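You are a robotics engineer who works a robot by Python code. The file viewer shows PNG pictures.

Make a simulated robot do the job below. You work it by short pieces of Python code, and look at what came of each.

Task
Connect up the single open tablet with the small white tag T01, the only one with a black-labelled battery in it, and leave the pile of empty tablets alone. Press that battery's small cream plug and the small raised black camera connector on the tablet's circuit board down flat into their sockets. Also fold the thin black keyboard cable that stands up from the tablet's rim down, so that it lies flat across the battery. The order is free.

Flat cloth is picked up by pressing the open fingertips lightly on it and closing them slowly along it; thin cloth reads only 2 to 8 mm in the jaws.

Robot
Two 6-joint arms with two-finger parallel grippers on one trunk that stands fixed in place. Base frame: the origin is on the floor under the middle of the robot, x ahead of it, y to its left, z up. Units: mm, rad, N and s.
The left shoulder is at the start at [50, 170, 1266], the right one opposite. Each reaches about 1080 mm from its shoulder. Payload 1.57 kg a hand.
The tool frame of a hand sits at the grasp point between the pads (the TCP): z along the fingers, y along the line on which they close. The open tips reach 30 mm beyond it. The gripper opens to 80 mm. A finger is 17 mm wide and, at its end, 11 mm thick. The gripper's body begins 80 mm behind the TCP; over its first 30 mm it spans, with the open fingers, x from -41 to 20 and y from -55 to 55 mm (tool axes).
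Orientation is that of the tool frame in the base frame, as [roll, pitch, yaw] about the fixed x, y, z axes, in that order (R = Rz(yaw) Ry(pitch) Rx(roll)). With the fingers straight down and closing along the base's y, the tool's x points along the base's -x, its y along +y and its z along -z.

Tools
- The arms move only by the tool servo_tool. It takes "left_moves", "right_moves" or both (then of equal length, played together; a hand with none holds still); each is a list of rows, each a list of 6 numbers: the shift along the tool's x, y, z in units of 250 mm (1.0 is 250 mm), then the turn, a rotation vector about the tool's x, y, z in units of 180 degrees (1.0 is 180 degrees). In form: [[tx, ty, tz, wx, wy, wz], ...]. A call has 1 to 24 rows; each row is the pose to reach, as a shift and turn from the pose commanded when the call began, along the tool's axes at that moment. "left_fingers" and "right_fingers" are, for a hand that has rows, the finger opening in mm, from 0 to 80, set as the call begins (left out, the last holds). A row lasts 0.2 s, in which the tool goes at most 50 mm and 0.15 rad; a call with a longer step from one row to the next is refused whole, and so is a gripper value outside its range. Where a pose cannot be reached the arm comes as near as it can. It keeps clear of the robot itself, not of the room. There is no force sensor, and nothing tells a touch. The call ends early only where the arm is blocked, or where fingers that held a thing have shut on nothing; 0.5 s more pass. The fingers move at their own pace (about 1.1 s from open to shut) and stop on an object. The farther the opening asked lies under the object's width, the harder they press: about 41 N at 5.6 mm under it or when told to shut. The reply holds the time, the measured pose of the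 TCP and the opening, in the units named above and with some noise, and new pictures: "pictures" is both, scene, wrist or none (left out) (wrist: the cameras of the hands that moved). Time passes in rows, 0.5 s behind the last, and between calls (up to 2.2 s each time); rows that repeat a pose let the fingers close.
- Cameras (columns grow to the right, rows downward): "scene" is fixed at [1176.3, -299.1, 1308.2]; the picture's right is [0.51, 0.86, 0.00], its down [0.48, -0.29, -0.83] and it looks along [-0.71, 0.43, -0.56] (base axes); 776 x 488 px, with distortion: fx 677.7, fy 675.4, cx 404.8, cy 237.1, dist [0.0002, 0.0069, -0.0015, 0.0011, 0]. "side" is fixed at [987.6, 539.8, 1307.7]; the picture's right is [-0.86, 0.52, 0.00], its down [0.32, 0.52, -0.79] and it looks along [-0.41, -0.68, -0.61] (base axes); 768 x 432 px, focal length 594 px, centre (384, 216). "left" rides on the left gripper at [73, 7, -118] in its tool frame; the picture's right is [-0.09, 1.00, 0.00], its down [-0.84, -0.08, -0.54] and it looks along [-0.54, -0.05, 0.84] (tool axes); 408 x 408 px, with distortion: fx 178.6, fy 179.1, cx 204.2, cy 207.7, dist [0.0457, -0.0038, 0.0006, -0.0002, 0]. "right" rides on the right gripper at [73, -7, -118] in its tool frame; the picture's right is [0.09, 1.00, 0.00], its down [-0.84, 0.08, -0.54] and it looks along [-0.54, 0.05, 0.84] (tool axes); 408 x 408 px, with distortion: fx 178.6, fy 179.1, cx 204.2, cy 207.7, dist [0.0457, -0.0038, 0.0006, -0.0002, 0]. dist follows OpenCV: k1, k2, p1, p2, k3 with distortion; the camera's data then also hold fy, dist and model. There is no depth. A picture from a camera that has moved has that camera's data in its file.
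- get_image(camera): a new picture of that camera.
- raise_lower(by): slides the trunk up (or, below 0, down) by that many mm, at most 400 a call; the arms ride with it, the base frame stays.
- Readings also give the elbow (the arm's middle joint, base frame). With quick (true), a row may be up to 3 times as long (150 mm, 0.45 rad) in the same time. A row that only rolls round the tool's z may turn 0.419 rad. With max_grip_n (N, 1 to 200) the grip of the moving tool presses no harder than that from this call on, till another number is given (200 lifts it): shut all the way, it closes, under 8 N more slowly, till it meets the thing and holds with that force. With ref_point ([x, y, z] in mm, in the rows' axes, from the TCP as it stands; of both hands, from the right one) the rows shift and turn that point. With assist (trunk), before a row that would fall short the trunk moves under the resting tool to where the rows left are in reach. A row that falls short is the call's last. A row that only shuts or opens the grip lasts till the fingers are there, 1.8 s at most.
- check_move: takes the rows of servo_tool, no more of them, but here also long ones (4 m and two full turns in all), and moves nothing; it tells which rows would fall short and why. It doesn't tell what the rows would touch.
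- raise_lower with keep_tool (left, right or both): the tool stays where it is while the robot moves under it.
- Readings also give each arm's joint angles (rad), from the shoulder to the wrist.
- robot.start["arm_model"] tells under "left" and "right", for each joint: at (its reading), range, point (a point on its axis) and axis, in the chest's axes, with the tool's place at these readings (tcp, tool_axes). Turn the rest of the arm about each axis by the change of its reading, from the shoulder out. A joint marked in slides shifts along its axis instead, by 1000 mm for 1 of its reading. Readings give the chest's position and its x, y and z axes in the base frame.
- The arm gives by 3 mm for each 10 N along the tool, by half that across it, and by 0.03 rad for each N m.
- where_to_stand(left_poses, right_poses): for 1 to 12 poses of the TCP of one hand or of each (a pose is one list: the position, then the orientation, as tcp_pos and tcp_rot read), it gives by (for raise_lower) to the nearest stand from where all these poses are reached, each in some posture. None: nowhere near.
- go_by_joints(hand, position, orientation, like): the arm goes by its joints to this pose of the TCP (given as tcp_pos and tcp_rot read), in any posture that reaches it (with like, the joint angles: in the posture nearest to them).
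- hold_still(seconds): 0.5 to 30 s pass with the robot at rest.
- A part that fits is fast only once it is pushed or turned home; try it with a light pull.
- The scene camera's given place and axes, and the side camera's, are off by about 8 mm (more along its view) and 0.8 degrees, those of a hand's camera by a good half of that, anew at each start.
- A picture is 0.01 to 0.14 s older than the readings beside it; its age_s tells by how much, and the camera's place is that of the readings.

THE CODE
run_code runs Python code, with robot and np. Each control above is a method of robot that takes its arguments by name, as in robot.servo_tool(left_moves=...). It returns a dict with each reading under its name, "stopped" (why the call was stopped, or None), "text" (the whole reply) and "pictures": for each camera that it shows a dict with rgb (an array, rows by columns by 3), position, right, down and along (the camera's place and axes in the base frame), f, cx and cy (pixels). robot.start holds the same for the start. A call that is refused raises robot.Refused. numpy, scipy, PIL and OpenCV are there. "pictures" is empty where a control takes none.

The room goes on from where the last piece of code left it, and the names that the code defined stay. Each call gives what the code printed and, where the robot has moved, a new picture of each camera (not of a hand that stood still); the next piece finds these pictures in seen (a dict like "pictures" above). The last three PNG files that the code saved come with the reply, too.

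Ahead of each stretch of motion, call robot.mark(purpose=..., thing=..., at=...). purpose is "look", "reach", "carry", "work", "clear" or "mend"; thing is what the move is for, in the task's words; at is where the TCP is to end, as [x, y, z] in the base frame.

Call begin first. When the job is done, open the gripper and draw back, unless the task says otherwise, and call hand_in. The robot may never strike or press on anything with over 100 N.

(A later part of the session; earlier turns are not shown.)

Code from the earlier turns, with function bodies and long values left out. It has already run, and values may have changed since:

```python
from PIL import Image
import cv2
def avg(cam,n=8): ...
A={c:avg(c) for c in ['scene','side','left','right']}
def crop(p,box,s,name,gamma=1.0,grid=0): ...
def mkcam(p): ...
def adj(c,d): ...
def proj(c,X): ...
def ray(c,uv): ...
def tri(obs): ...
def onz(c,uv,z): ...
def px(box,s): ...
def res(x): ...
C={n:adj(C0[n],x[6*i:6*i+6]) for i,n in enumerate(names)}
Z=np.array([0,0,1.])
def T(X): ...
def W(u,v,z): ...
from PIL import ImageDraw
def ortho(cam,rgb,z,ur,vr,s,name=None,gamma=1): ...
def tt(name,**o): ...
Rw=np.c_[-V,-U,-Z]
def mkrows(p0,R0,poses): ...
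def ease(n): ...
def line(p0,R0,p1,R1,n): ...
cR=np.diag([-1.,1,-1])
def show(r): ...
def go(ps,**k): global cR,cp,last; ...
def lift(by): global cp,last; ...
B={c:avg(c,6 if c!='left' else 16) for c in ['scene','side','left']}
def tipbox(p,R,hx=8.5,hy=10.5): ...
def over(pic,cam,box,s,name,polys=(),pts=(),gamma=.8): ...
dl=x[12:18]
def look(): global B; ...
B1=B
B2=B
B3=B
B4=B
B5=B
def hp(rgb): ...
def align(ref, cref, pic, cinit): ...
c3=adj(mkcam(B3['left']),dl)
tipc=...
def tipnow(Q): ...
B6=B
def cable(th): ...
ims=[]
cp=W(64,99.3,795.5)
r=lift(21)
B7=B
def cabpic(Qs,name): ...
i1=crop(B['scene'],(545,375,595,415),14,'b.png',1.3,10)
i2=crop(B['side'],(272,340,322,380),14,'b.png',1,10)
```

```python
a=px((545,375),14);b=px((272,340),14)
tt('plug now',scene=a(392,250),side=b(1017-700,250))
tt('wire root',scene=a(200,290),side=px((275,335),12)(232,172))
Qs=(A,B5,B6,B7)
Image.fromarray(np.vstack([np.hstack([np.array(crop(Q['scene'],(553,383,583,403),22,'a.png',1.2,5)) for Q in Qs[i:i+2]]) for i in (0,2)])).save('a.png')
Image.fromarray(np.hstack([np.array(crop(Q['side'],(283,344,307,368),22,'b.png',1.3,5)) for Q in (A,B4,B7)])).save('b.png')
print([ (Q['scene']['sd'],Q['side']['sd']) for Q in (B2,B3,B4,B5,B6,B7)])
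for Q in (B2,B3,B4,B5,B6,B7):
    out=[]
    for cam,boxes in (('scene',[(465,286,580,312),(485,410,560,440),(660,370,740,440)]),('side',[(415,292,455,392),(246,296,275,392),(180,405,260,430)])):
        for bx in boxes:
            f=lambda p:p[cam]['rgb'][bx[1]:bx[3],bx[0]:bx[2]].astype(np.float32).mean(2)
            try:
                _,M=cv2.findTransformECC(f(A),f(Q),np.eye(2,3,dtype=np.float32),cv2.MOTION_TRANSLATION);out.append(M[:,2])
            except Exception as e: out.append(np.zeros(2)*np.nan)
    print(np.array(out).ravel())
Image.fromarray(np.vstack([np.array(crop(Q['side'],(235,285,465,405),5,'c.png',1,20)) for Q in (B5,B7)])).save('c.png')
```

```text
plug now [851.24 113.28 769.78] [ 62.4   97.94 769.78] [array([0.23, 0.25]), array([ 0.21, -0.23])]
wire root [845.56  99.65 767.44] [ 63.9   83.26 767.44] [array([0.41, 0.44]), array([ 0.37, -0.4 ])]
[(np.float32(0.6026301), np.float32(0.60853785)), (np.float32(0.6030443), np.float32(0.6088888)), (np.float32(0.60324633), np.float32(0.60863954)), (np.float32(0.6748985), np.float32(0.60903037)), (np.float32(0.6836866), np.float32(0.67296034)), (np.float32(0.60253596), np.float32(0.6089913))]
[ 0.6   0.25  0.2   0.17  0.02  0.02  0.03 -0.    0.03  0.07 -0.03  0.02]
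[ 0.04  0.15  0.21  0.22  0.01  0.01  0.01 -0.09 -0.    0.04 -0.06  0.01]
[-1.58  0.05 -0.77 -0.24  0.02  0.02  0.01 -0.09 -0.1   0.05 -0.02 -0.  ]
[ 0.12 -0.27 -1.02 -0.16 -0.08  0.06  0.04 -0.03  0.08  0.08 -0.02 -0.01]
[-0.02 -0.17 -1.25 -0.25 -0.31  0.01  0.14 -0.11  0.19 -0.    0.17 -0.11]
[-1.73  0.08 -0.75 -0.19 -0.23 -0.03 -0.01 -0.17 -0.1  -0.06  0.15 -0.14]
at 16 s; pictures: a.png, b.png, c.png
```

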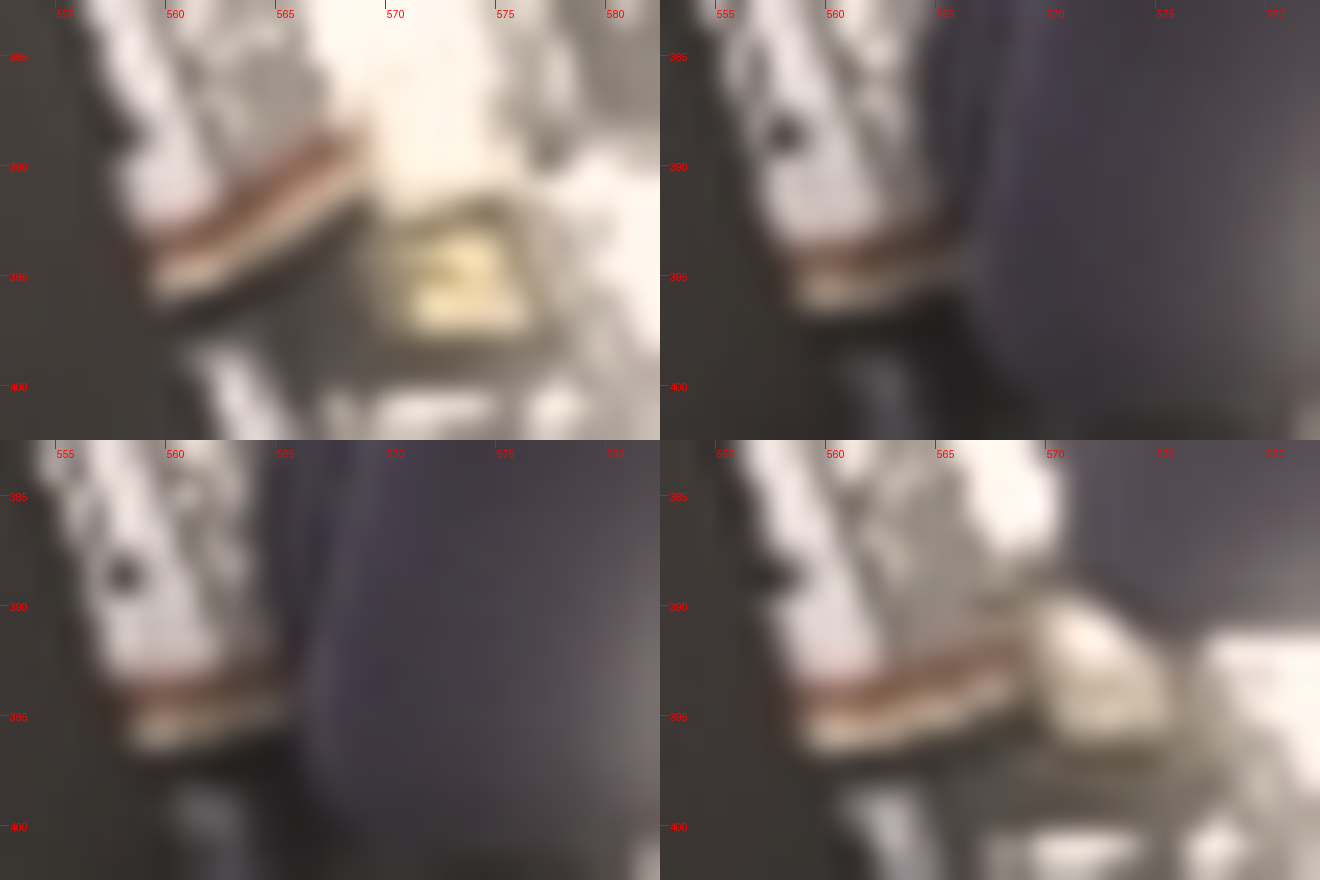

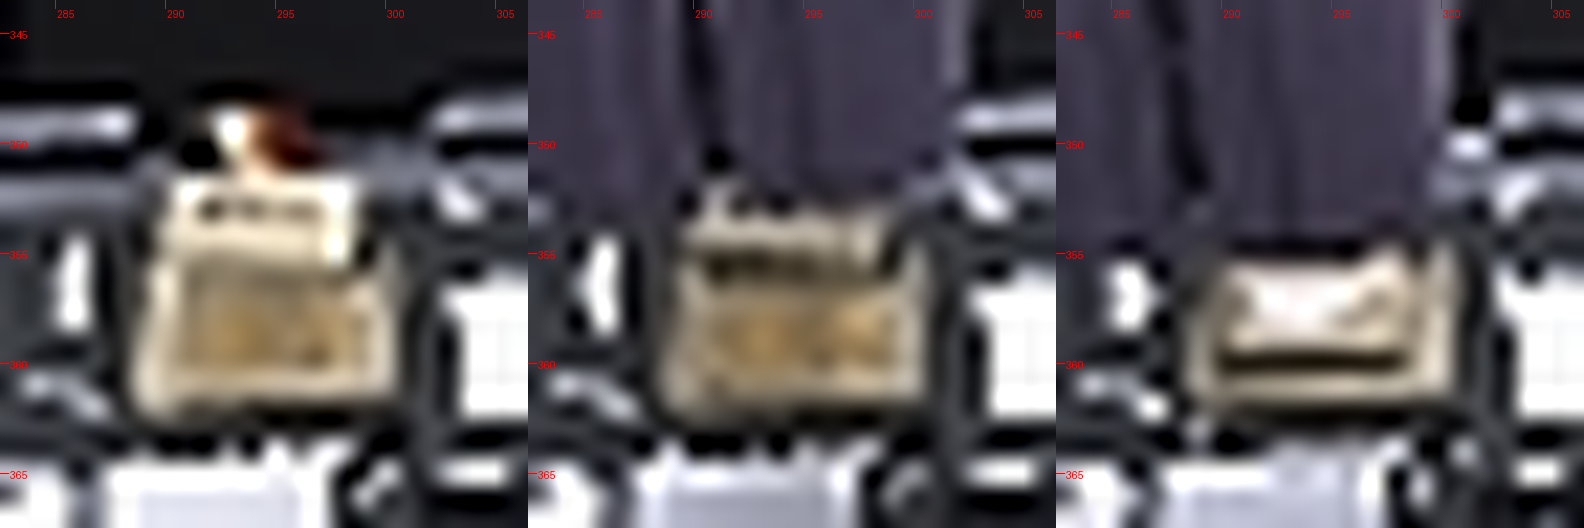

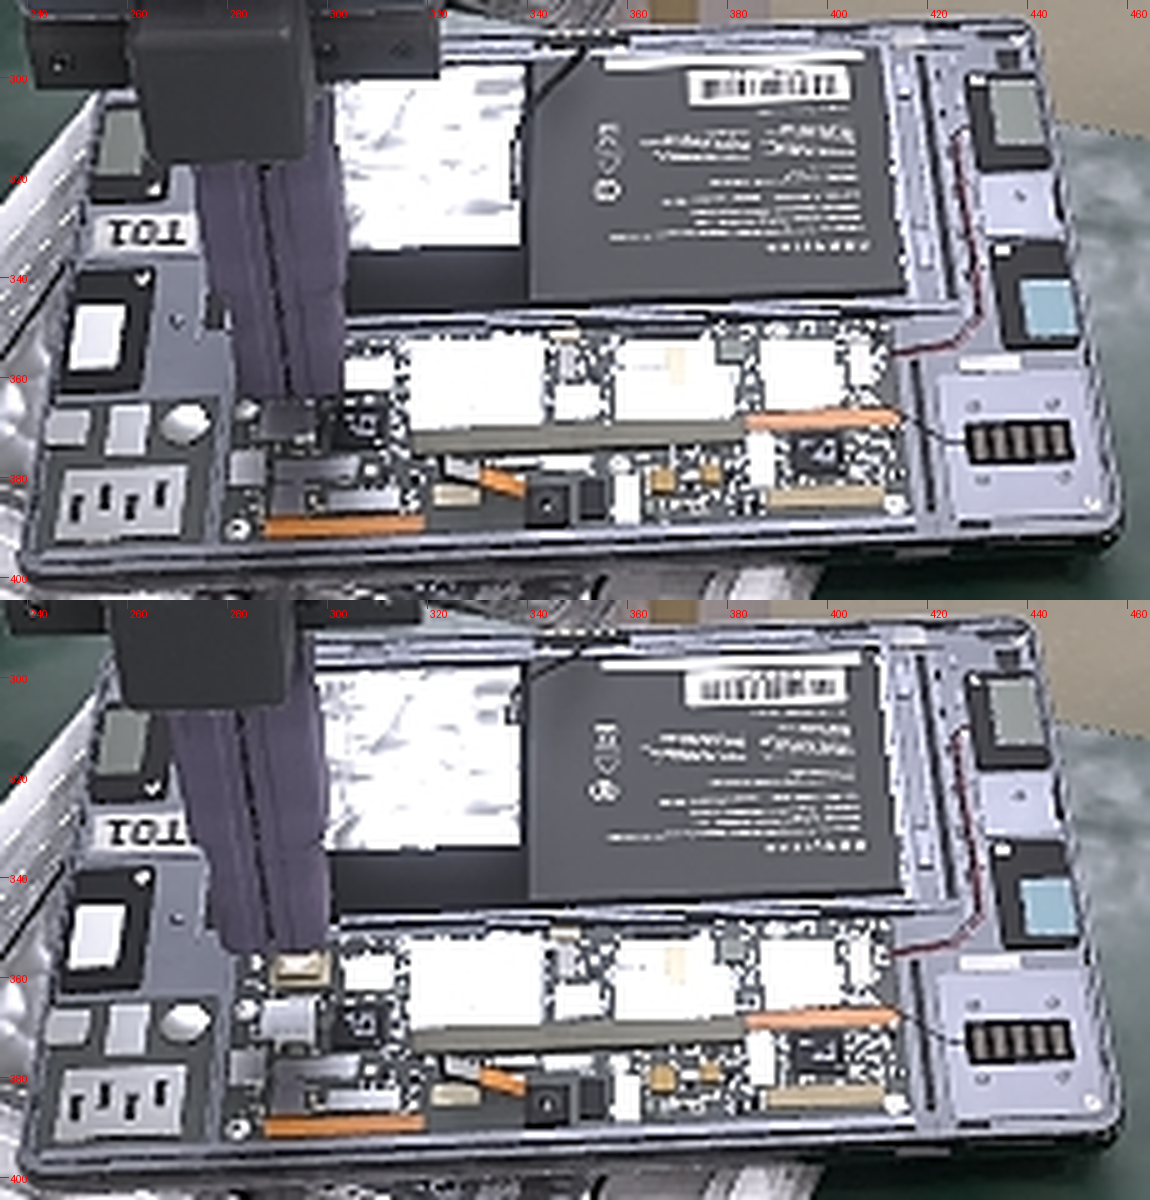

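```python
for n,Q in (('A',A),('B4',B4),('B5',B5),('B6',B6),('B7',B7)):
    im=Q['scene']['rgb'].astype(float);out=[]
    for xx in range(559,570):
        ys=np.arange(386,399);red=np.clip((im[ys,xx,0]-im[ys,xx,2])/(im[ys,xx].sum(1)+30)-.04,0,None)**2
        out.append((red*ys).sum()/red.sum() if red.sum()>0 else np.nan)
    print(n,np.array(out))
ims=[]
for Q in (B1,B3,B4,B5,B6,B7):
    c_=align(B3['left'],c3,Q['left'],adj(mkcam(Q['left']),dl));Q['cam']=c_
    ims.append(np.array(ortho(c_,Q['left']['rgb'],768,(48,78),(78,112),16,gamma=.8)))
Image.fromarray(np.vstack([np.hstack(ims[:3]),np.hstack(ims[3:])])).save('a.png')
i1=crop(A['side'],(18,252,48,278),24,'b.png',1.2,5);i2=crop(A['scene'],(682,224,712,250),24,'b.png',1.2,5)
Image.fromarray(np.hstack([np.array(i1),np.array(i2)])).save('b.png')
```

```text
A [394.36 393.98 393.75 393.38 392.81 392.16 391.45 390.73 390.28 390.4  391.79]
B4 [394.42 394.08 393.9  393.43 392.74 392.04 391.42 390.87 390.42 390.66 391.88]
B5 [394.85 394.66 394.64 394.44 394.12 393.84 393.5  393.      nan    nan    nan]
B6 [394.44 394.44 394.48 394.34 394.   393.62 393.39    nan    nan    nan    nan]
B7 [394.75 394.55 394.57 394.51 394.17 393.92 393.56 393.24 392.75 392.52 392.85]
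at 16 s; pictures: a.png, b.png
```

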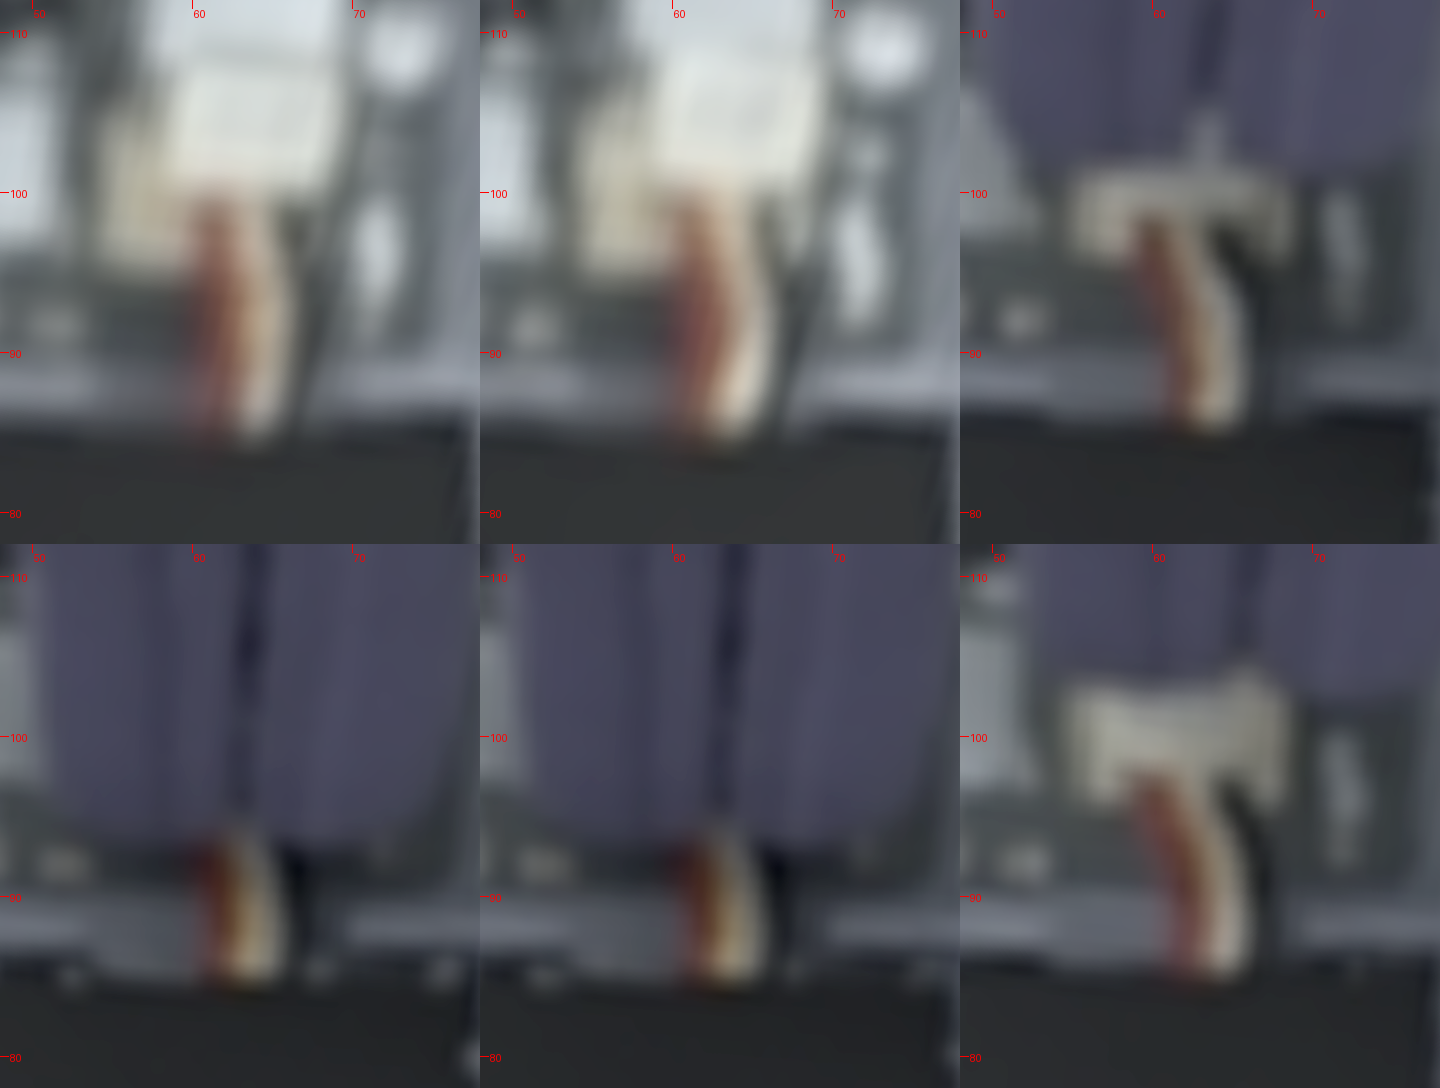

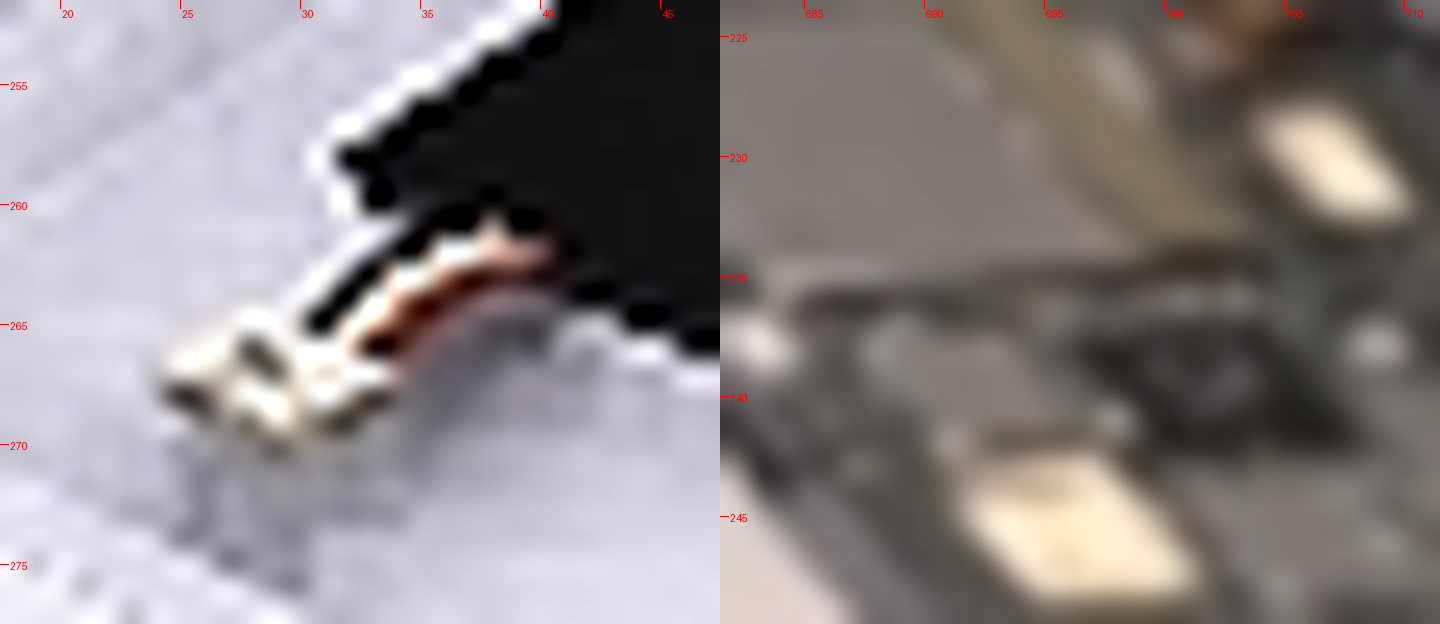

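```python
cp=W(66.2,100.8,815.5)
robot.mark(purpose='reach',thing="small raised black camera connector",at=list(W(25.8,132.8,815.5)))
go(line(cp,cR,W(25.8,132.8,815.5),Rw,5))
look();B['cam']=tipnow(B);B8=B
i1=over(B['scene'],C['scene'],(550,335,620,405),12,'a.png',[tipbox(cp,cR),tipbox(cp-18*Z,cR)],gamma=1.3)
over(B['side'],C['side'],(280,340,360,400),13,'b.png',[tipbox(cp,cR),tipbox(cp-18*Z,cR)],gamma=1.1)
crop(B['left'],(140,110,240,210),10,'c.png',.9,10)
```

```text
t 17.2 stop None tcp [834.5 161.2 815.9] tipT [ 24.89 132.09 785.9 ] err [-1.18 -0.17  0.4 ] rot err [ 1.6 -0.  -3.6] w 0.0 chest [-0.8, -0.1, 1036.2]
cam [ 20.15  62.98 927.76] tip [ 25.93 133.51 785.49]
at 17 s; pictures: scene, left, side, a.png, b.png, c.png
```

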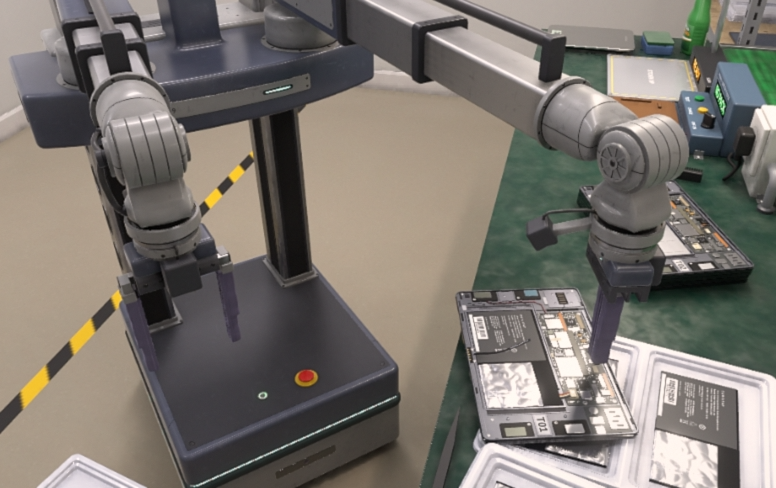

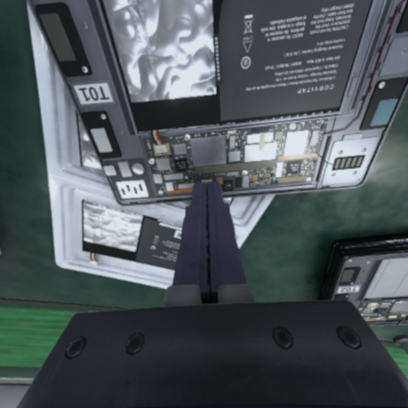

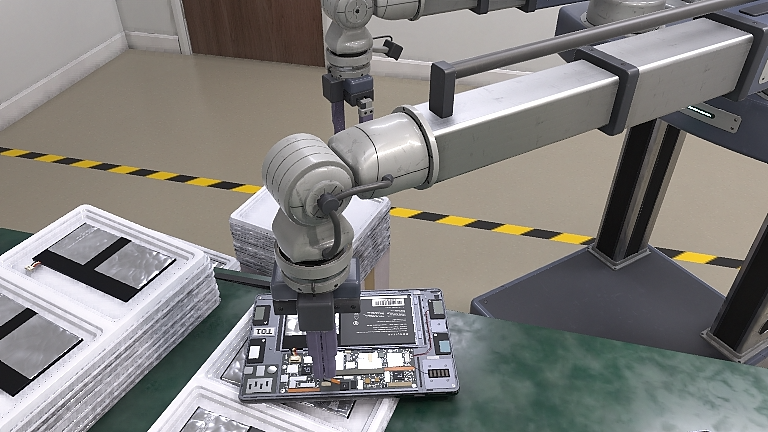

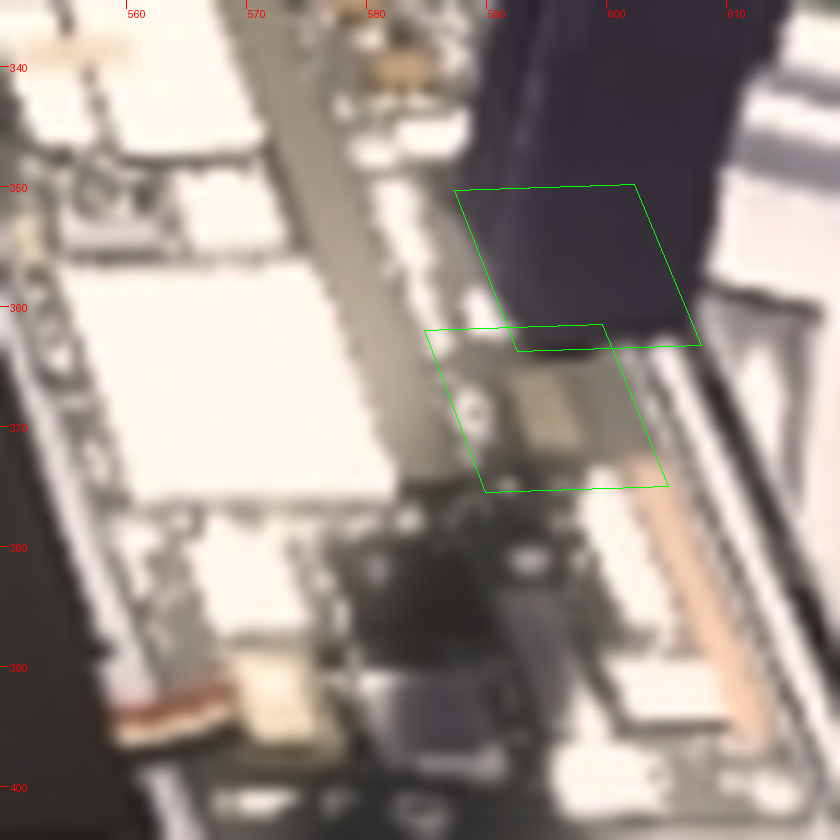

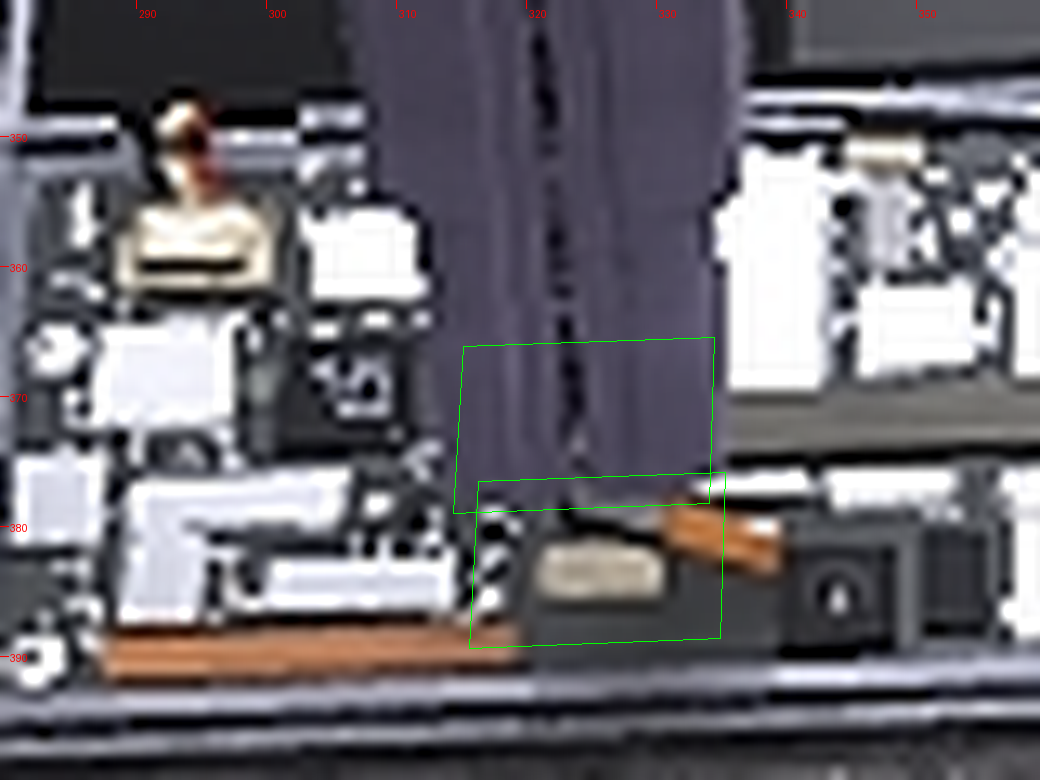

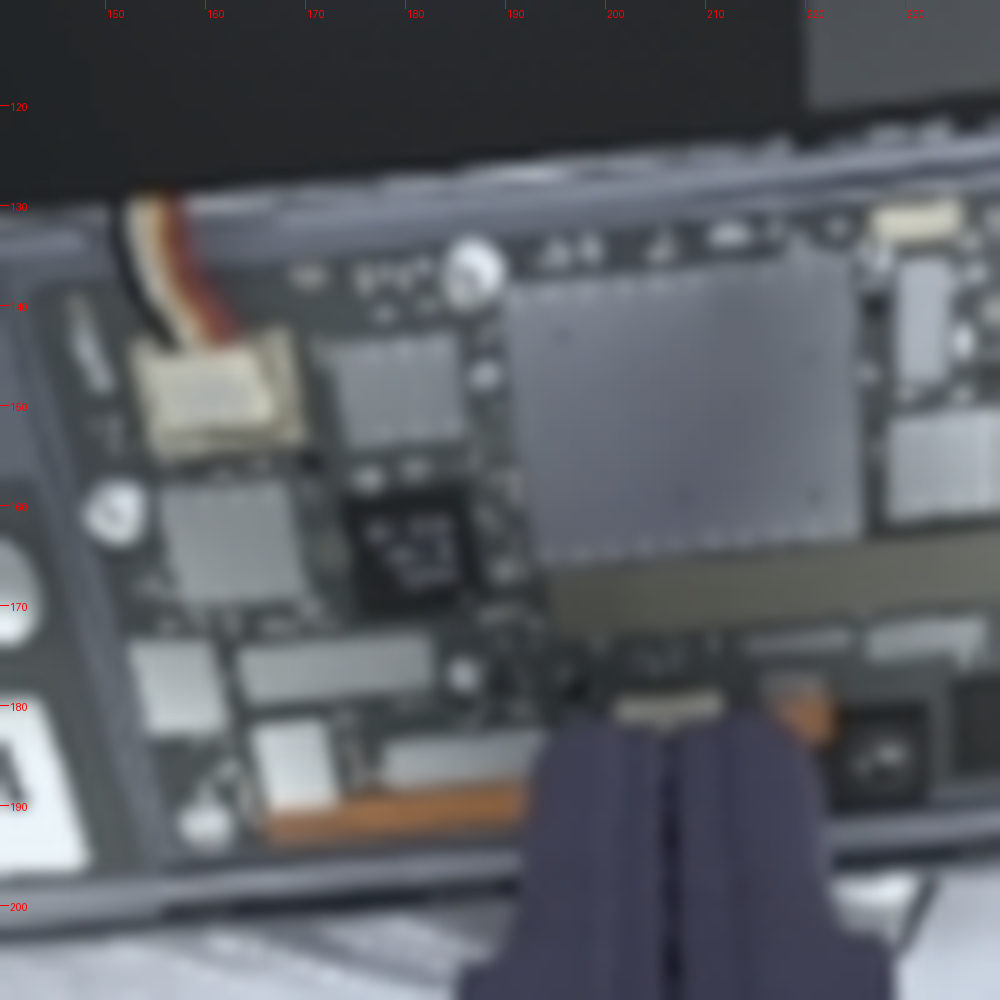

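```python
robot.mark(purpose='work',thing="small raised black camera connector",at=list(W(25.8,132.8,795)))
r=lift(-20.5);print(r['trunk travel left (down, up)'],r['right_tcp_pos'])
look();B['cam']=tipnow(B);B9=B
i1=over(B['scene'],C['scene'],(550,335,620,405),12,'a.png',[tipbox(cp,cR)],gamma=1.3)
over(B['side'],C['side'],(280,340,360,400),13,'b.png',[tipbox(cp,cR)],gamma=1.1)
crop(B['left'],(140,110,240,210),10,'c.png',.9,10)
```

```text
t 18.3 stop the arm was blocked; the commanded pose is now the measured one tcp [833.4 162.3 798.6] tipT [ 23.4  132.59 768.6 ] err [-2.28  0.93  3.6 ] rot err [ 1.6 -2.  -1.6] w 0.0 chest [0.8, -0.6, 1017.8]
[-525.0, 445.0] [595.8, -216.8, 798.1]
cam [ 19.71  62.91 910.4 ] tip [ 25.51 133.81 768.32]
at 18 s; pictures: scene, right, left, side, a.png, b.png, c.png
```

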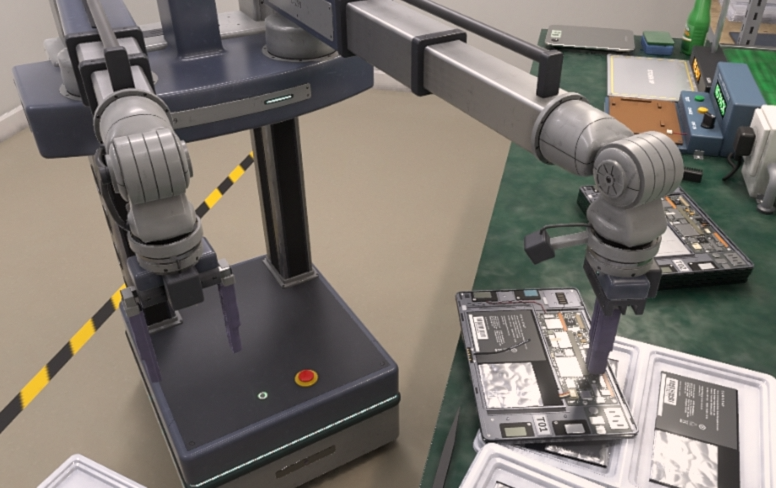

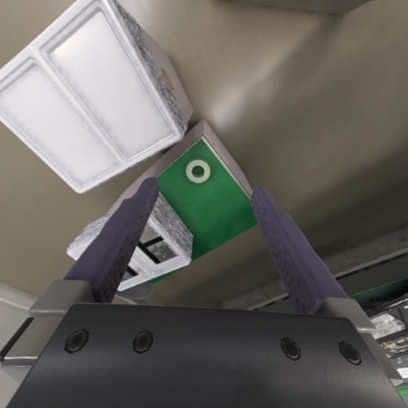

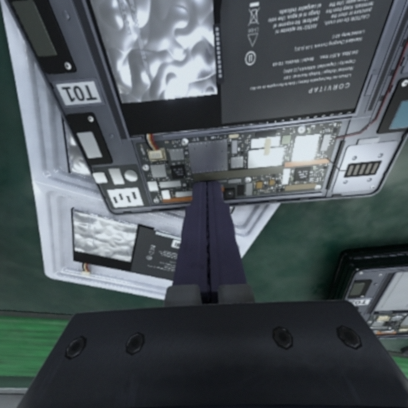

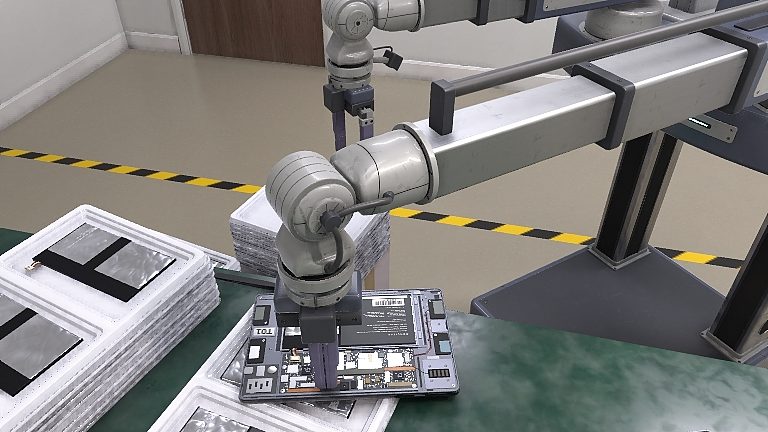

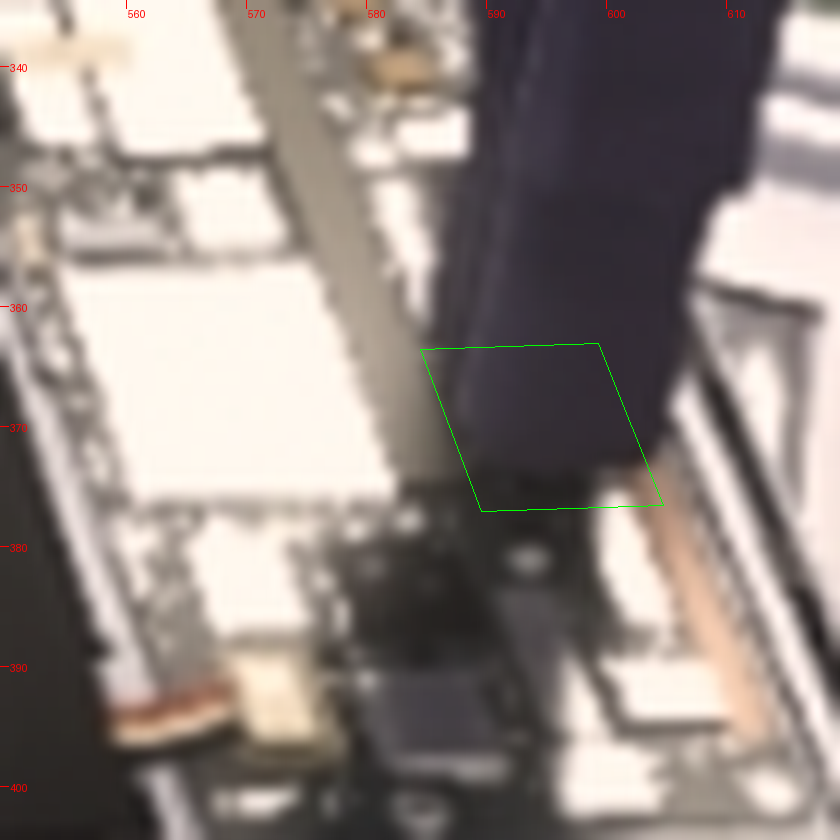

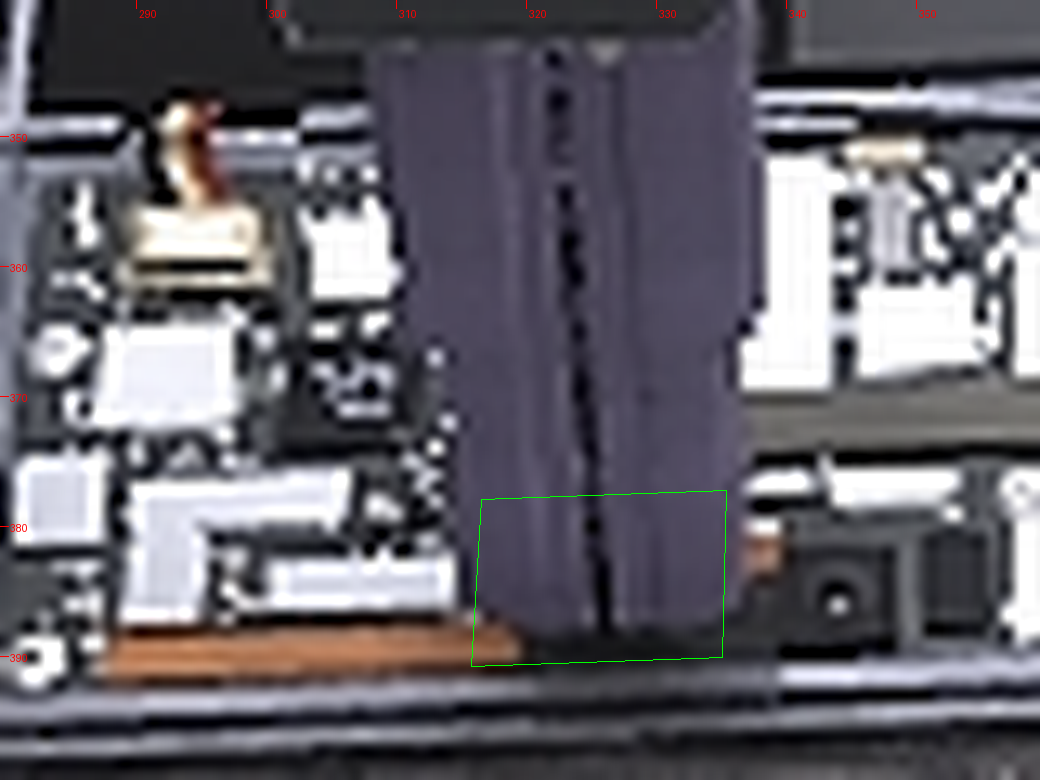

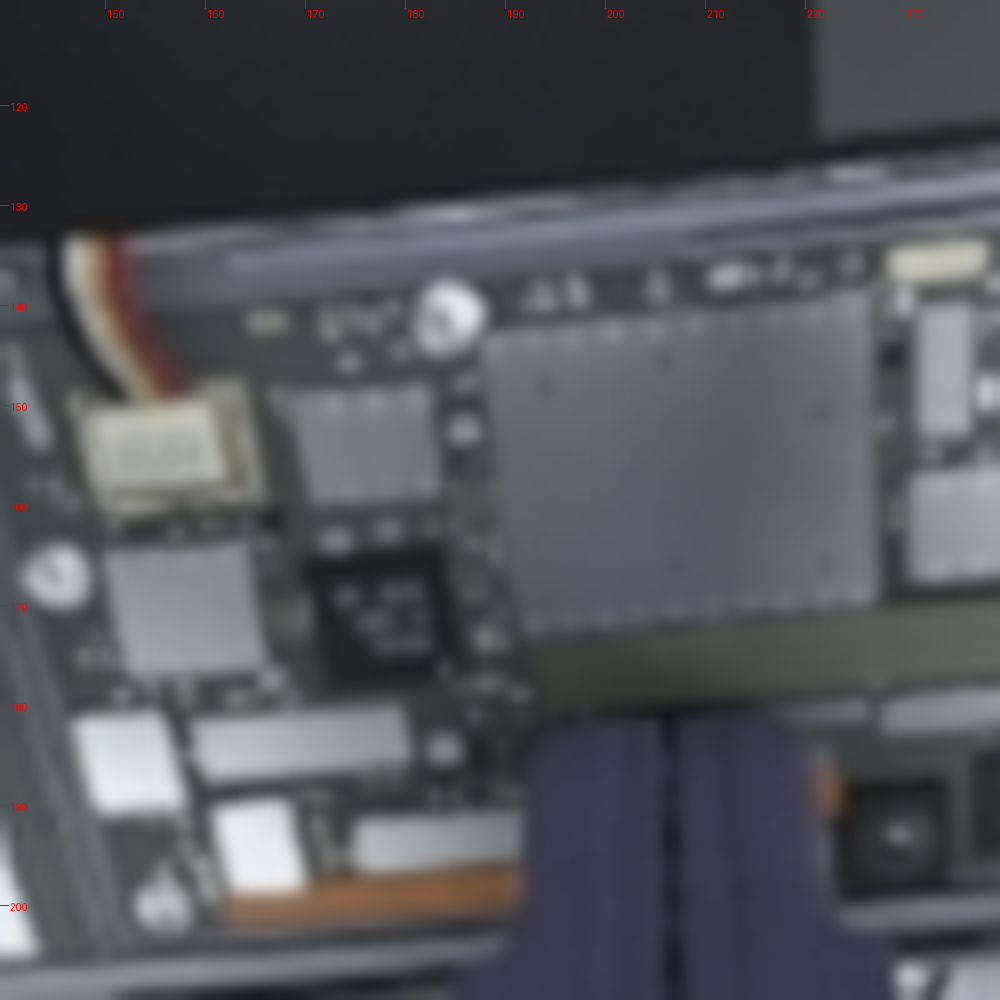

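```python
print(r['text'])
cp=W(25.4,133.3,798.3)
robot.mark(purpose='clear',thing="small raised black camera connector",at=list(W(25.4,133.3,841.3)))
r=lift(43);print(r['trunk travel left (down, up)'],r['right_tcp_pos'])
look();B['cam']=tipnow(B);B10=B
cabpic([B],'a.png')
row=lambda Q:np.hstack([np.array(crop(Q['scene'],(578,348,614,378),20,'b.png',1,5)),np.array(crop(Q['side'],(314,366,350,396),20,'b.png',.8,5))])
Image.fromarray(np.vstack([row(A),row(B)])).save('b.png')
crop(B['left'],(150,115,240,195),12,'c.png',.8,10)
```

```text
time: 18.3
left_tcp_pos: [833.4, 162.3, 798.6]
left_tcp_rot: [-3.14, 0.002, -2.066]
left_gripper_width: 0.0
left_joint angles: [-0.01, 0.0, 0.18, 0.204, 0.0, -1.569, 1.087]
left_elbow: [733.9, 164.3, 1020.0]
right_tcp_pos: [595.8, -216.8, 798.1]
right_tcp_rot: [-3.142, 0.001, -3.139]
right_gripper_width: 80.1
right_joint angles: [0.086, 0.0, 0.066, 0.082, 0.0, -1.571, -0.087]
right_elbow: [497.0, -208.1, 1018.5]
trunk travel left (down, up): [-525.0, 445.0]
chest position: [0.8, -0.6, 1017.8]
chest axes: [[1.0, 0.0, 0.0001], [0.0, 1.0, 0.0002], [-0.0001, -0.0002, 1.0]]
stopped: the arm was blocked; the commanded pose is now the measured one
t 19.2 stop None tcp [833.6 163.2 841.7] tipT [ 23.15 133.48 811.7 ] err [-1.97  1.2   0.4 ] rot err [ 1.6 -2.  -1.6] w 0.0 chest [0.8, -0.1, 1062.5]
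[-568.0, 402.0] [597.6, -217.0, 842.8]
cam [ 19.21  63.75 954.48] tip [ 25.28 134.28 812.22]
at 19 s; pictures: scene, right, left, side, a.png, b.png, c.png
```

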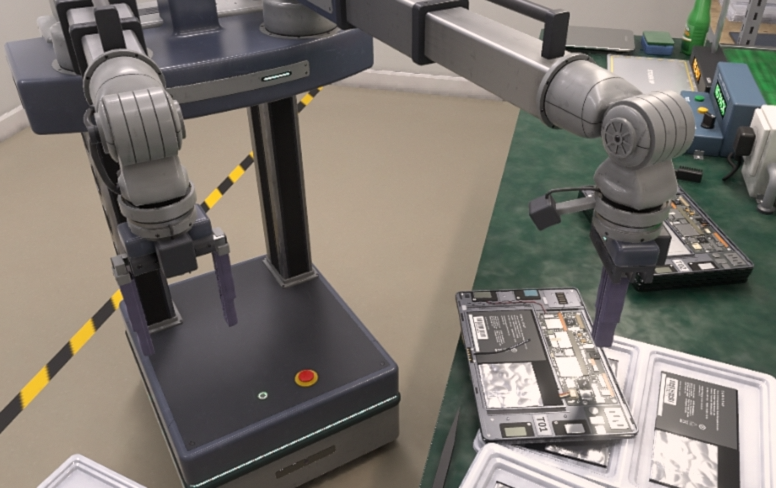

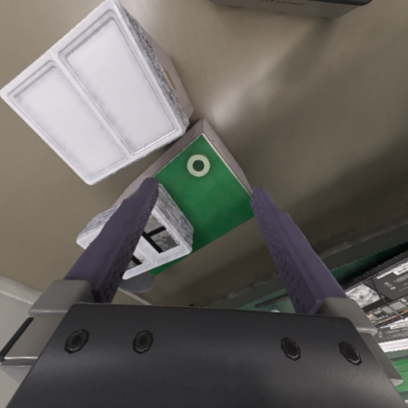

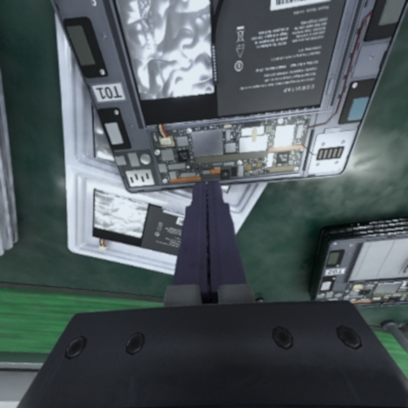

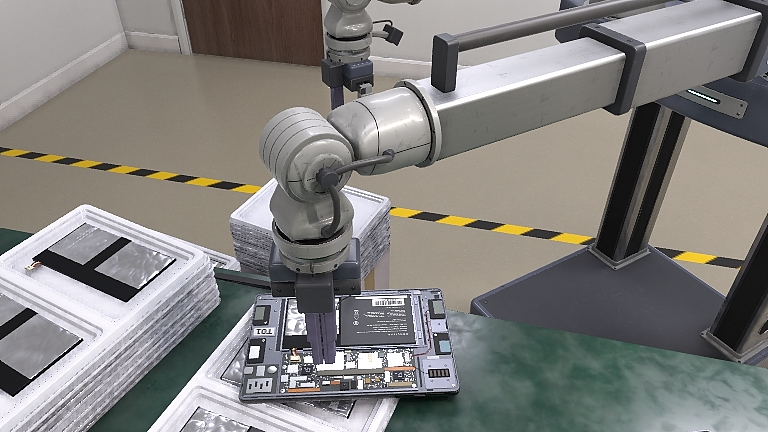

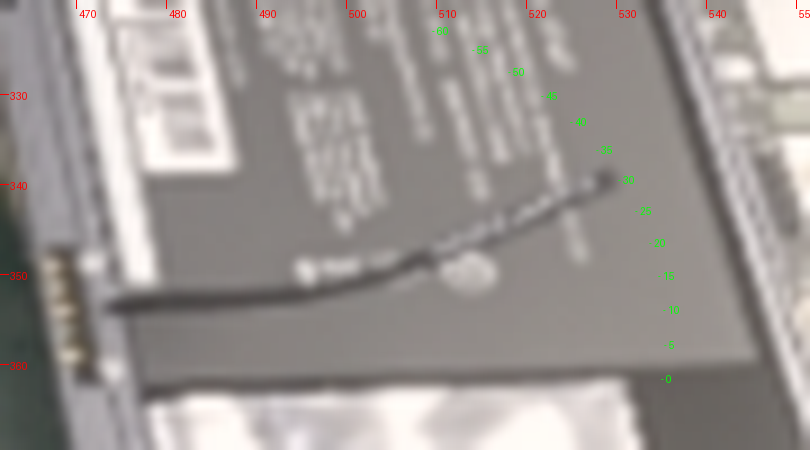

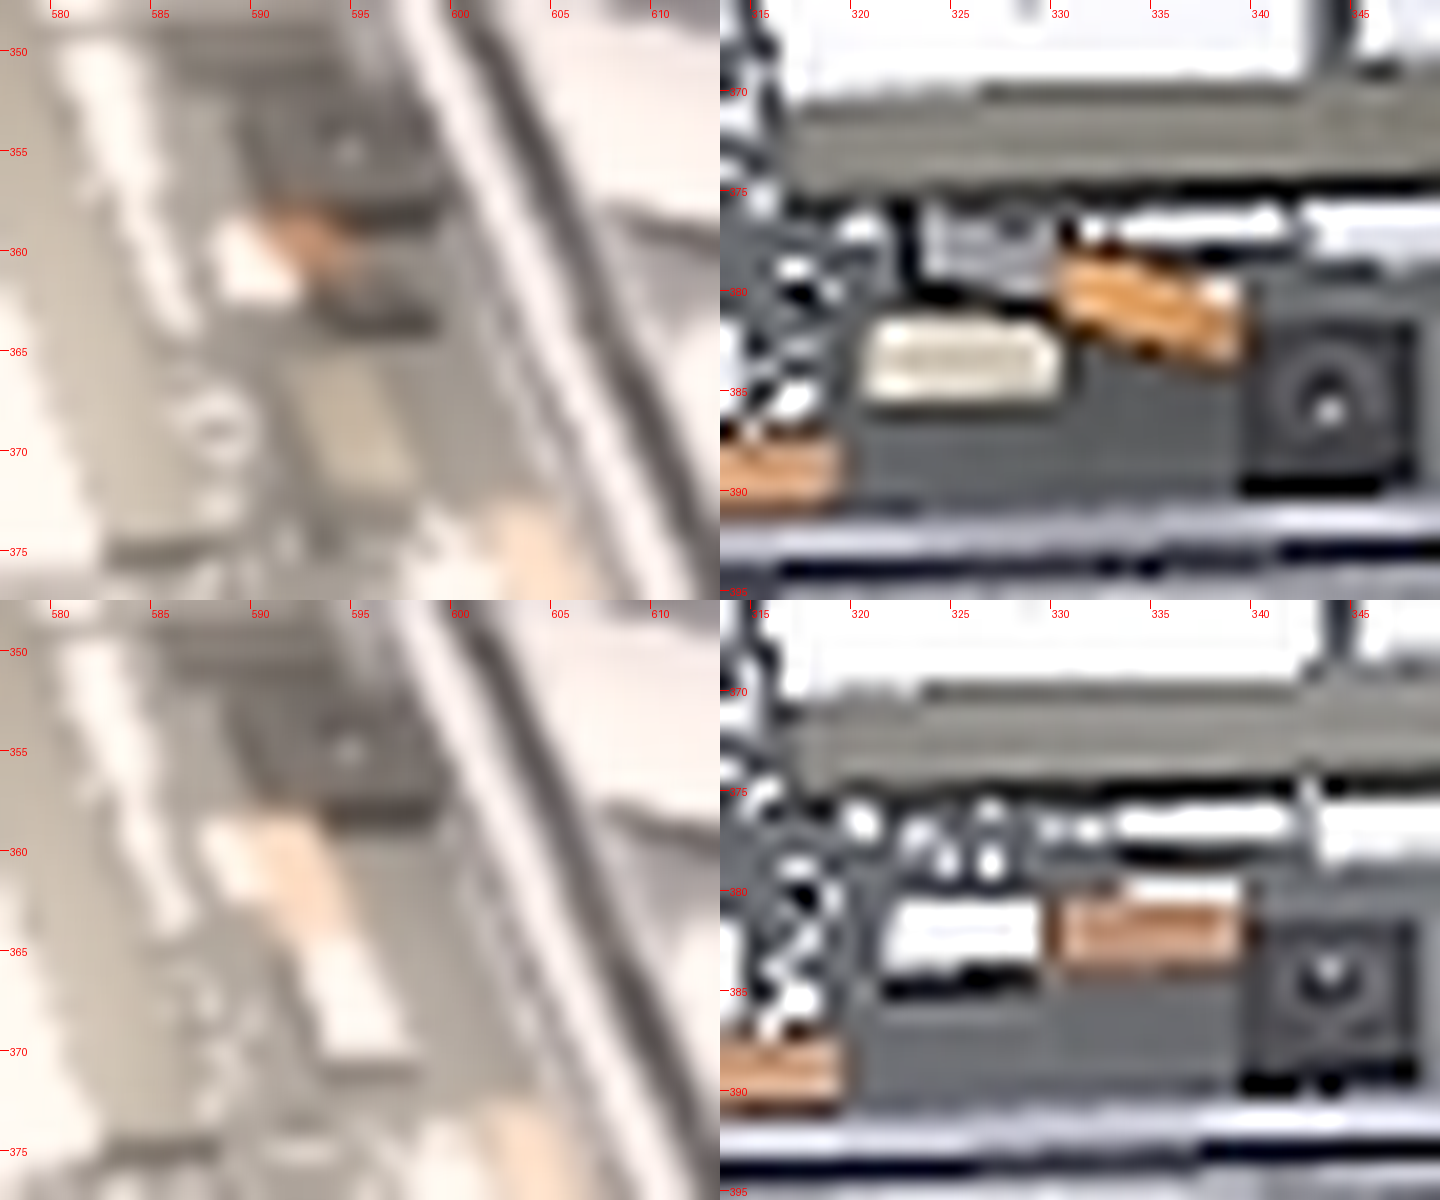

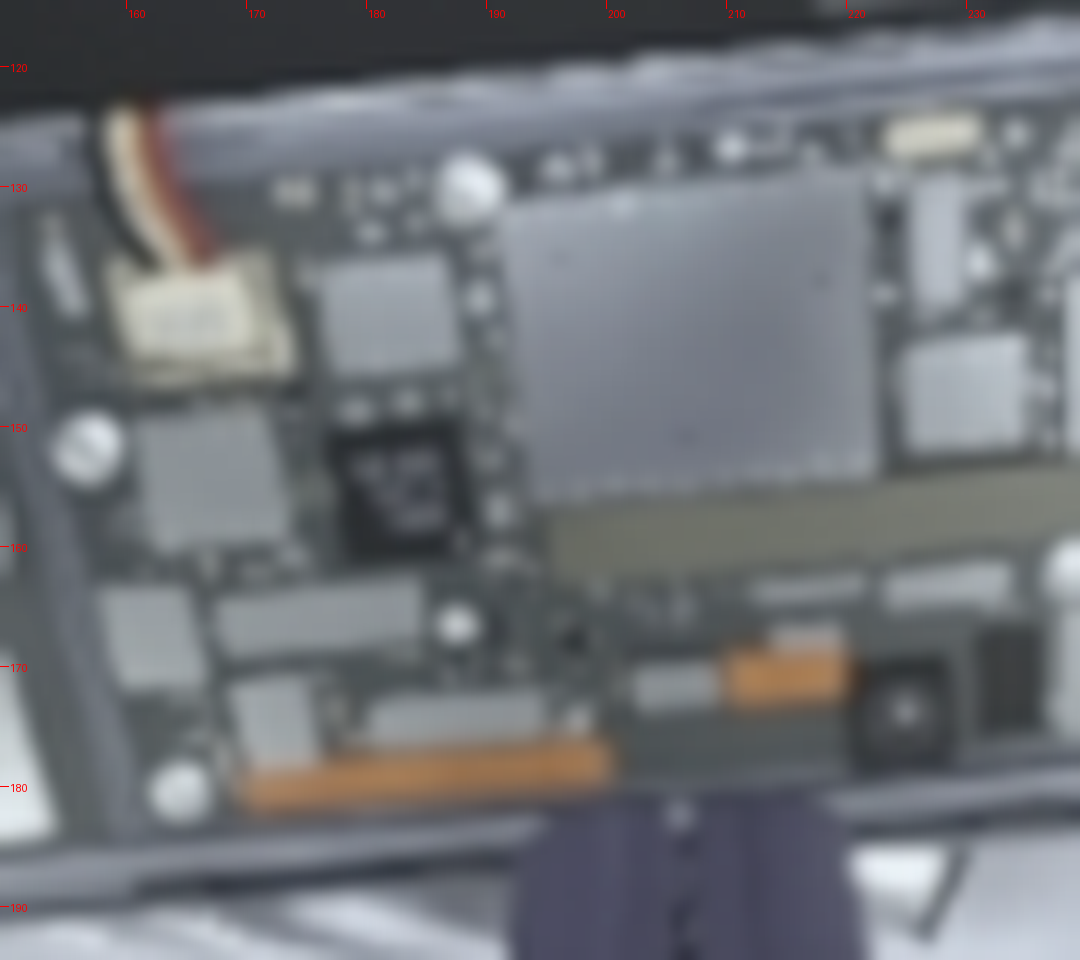

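```python
tt('conn top',scene=np.array([595.0,367.3]),side=np.array([325.7,382.0]))
tt('plug top',scene=np.array([572.2,392.7]),side=np.array([294.2,357.2]))
row=lambda Q:np.hstack([np.array(crop(Q['scene'],(555,381,585,405),24,'b.png',2.2,5)),np.array(crop(Q['side'],(280,343,310,367),24,'b.png',1.5,5))])
Image.fromarray(np.vstack([row(B9),row(B10)])).save('b.png')
ims=[np.array(ortho(Q['cam'],Q['left']['rgb'],768,(50,76),(78,108),20,gamma=1)) for Q in (B8,B9,B10)]
ims2=[np.array(ortho(C[n],Q[n]['rgb'],768,(50,76),(78,108),20,gamma=1.5)) for n,Q in (('scene',B9),('side',B9),('side',B10))]
Image.fromarray(np.vstack([np.hstack(ims),np.hstack(ims2)])).save('a.png')
```

```text
conn top [835.43 161.64 768.77] [ 25.45 132.92 768.77] [array([0.11, 0.12]), array([ 0.11, -0.12])]
plug top [851.12 112.91 769.47] [ 62.47  97.56 769.47] [array([0.16, 0.17]), array([ 0.14, -0.16])]
at 19 s; pictures: b.png, a.png
```

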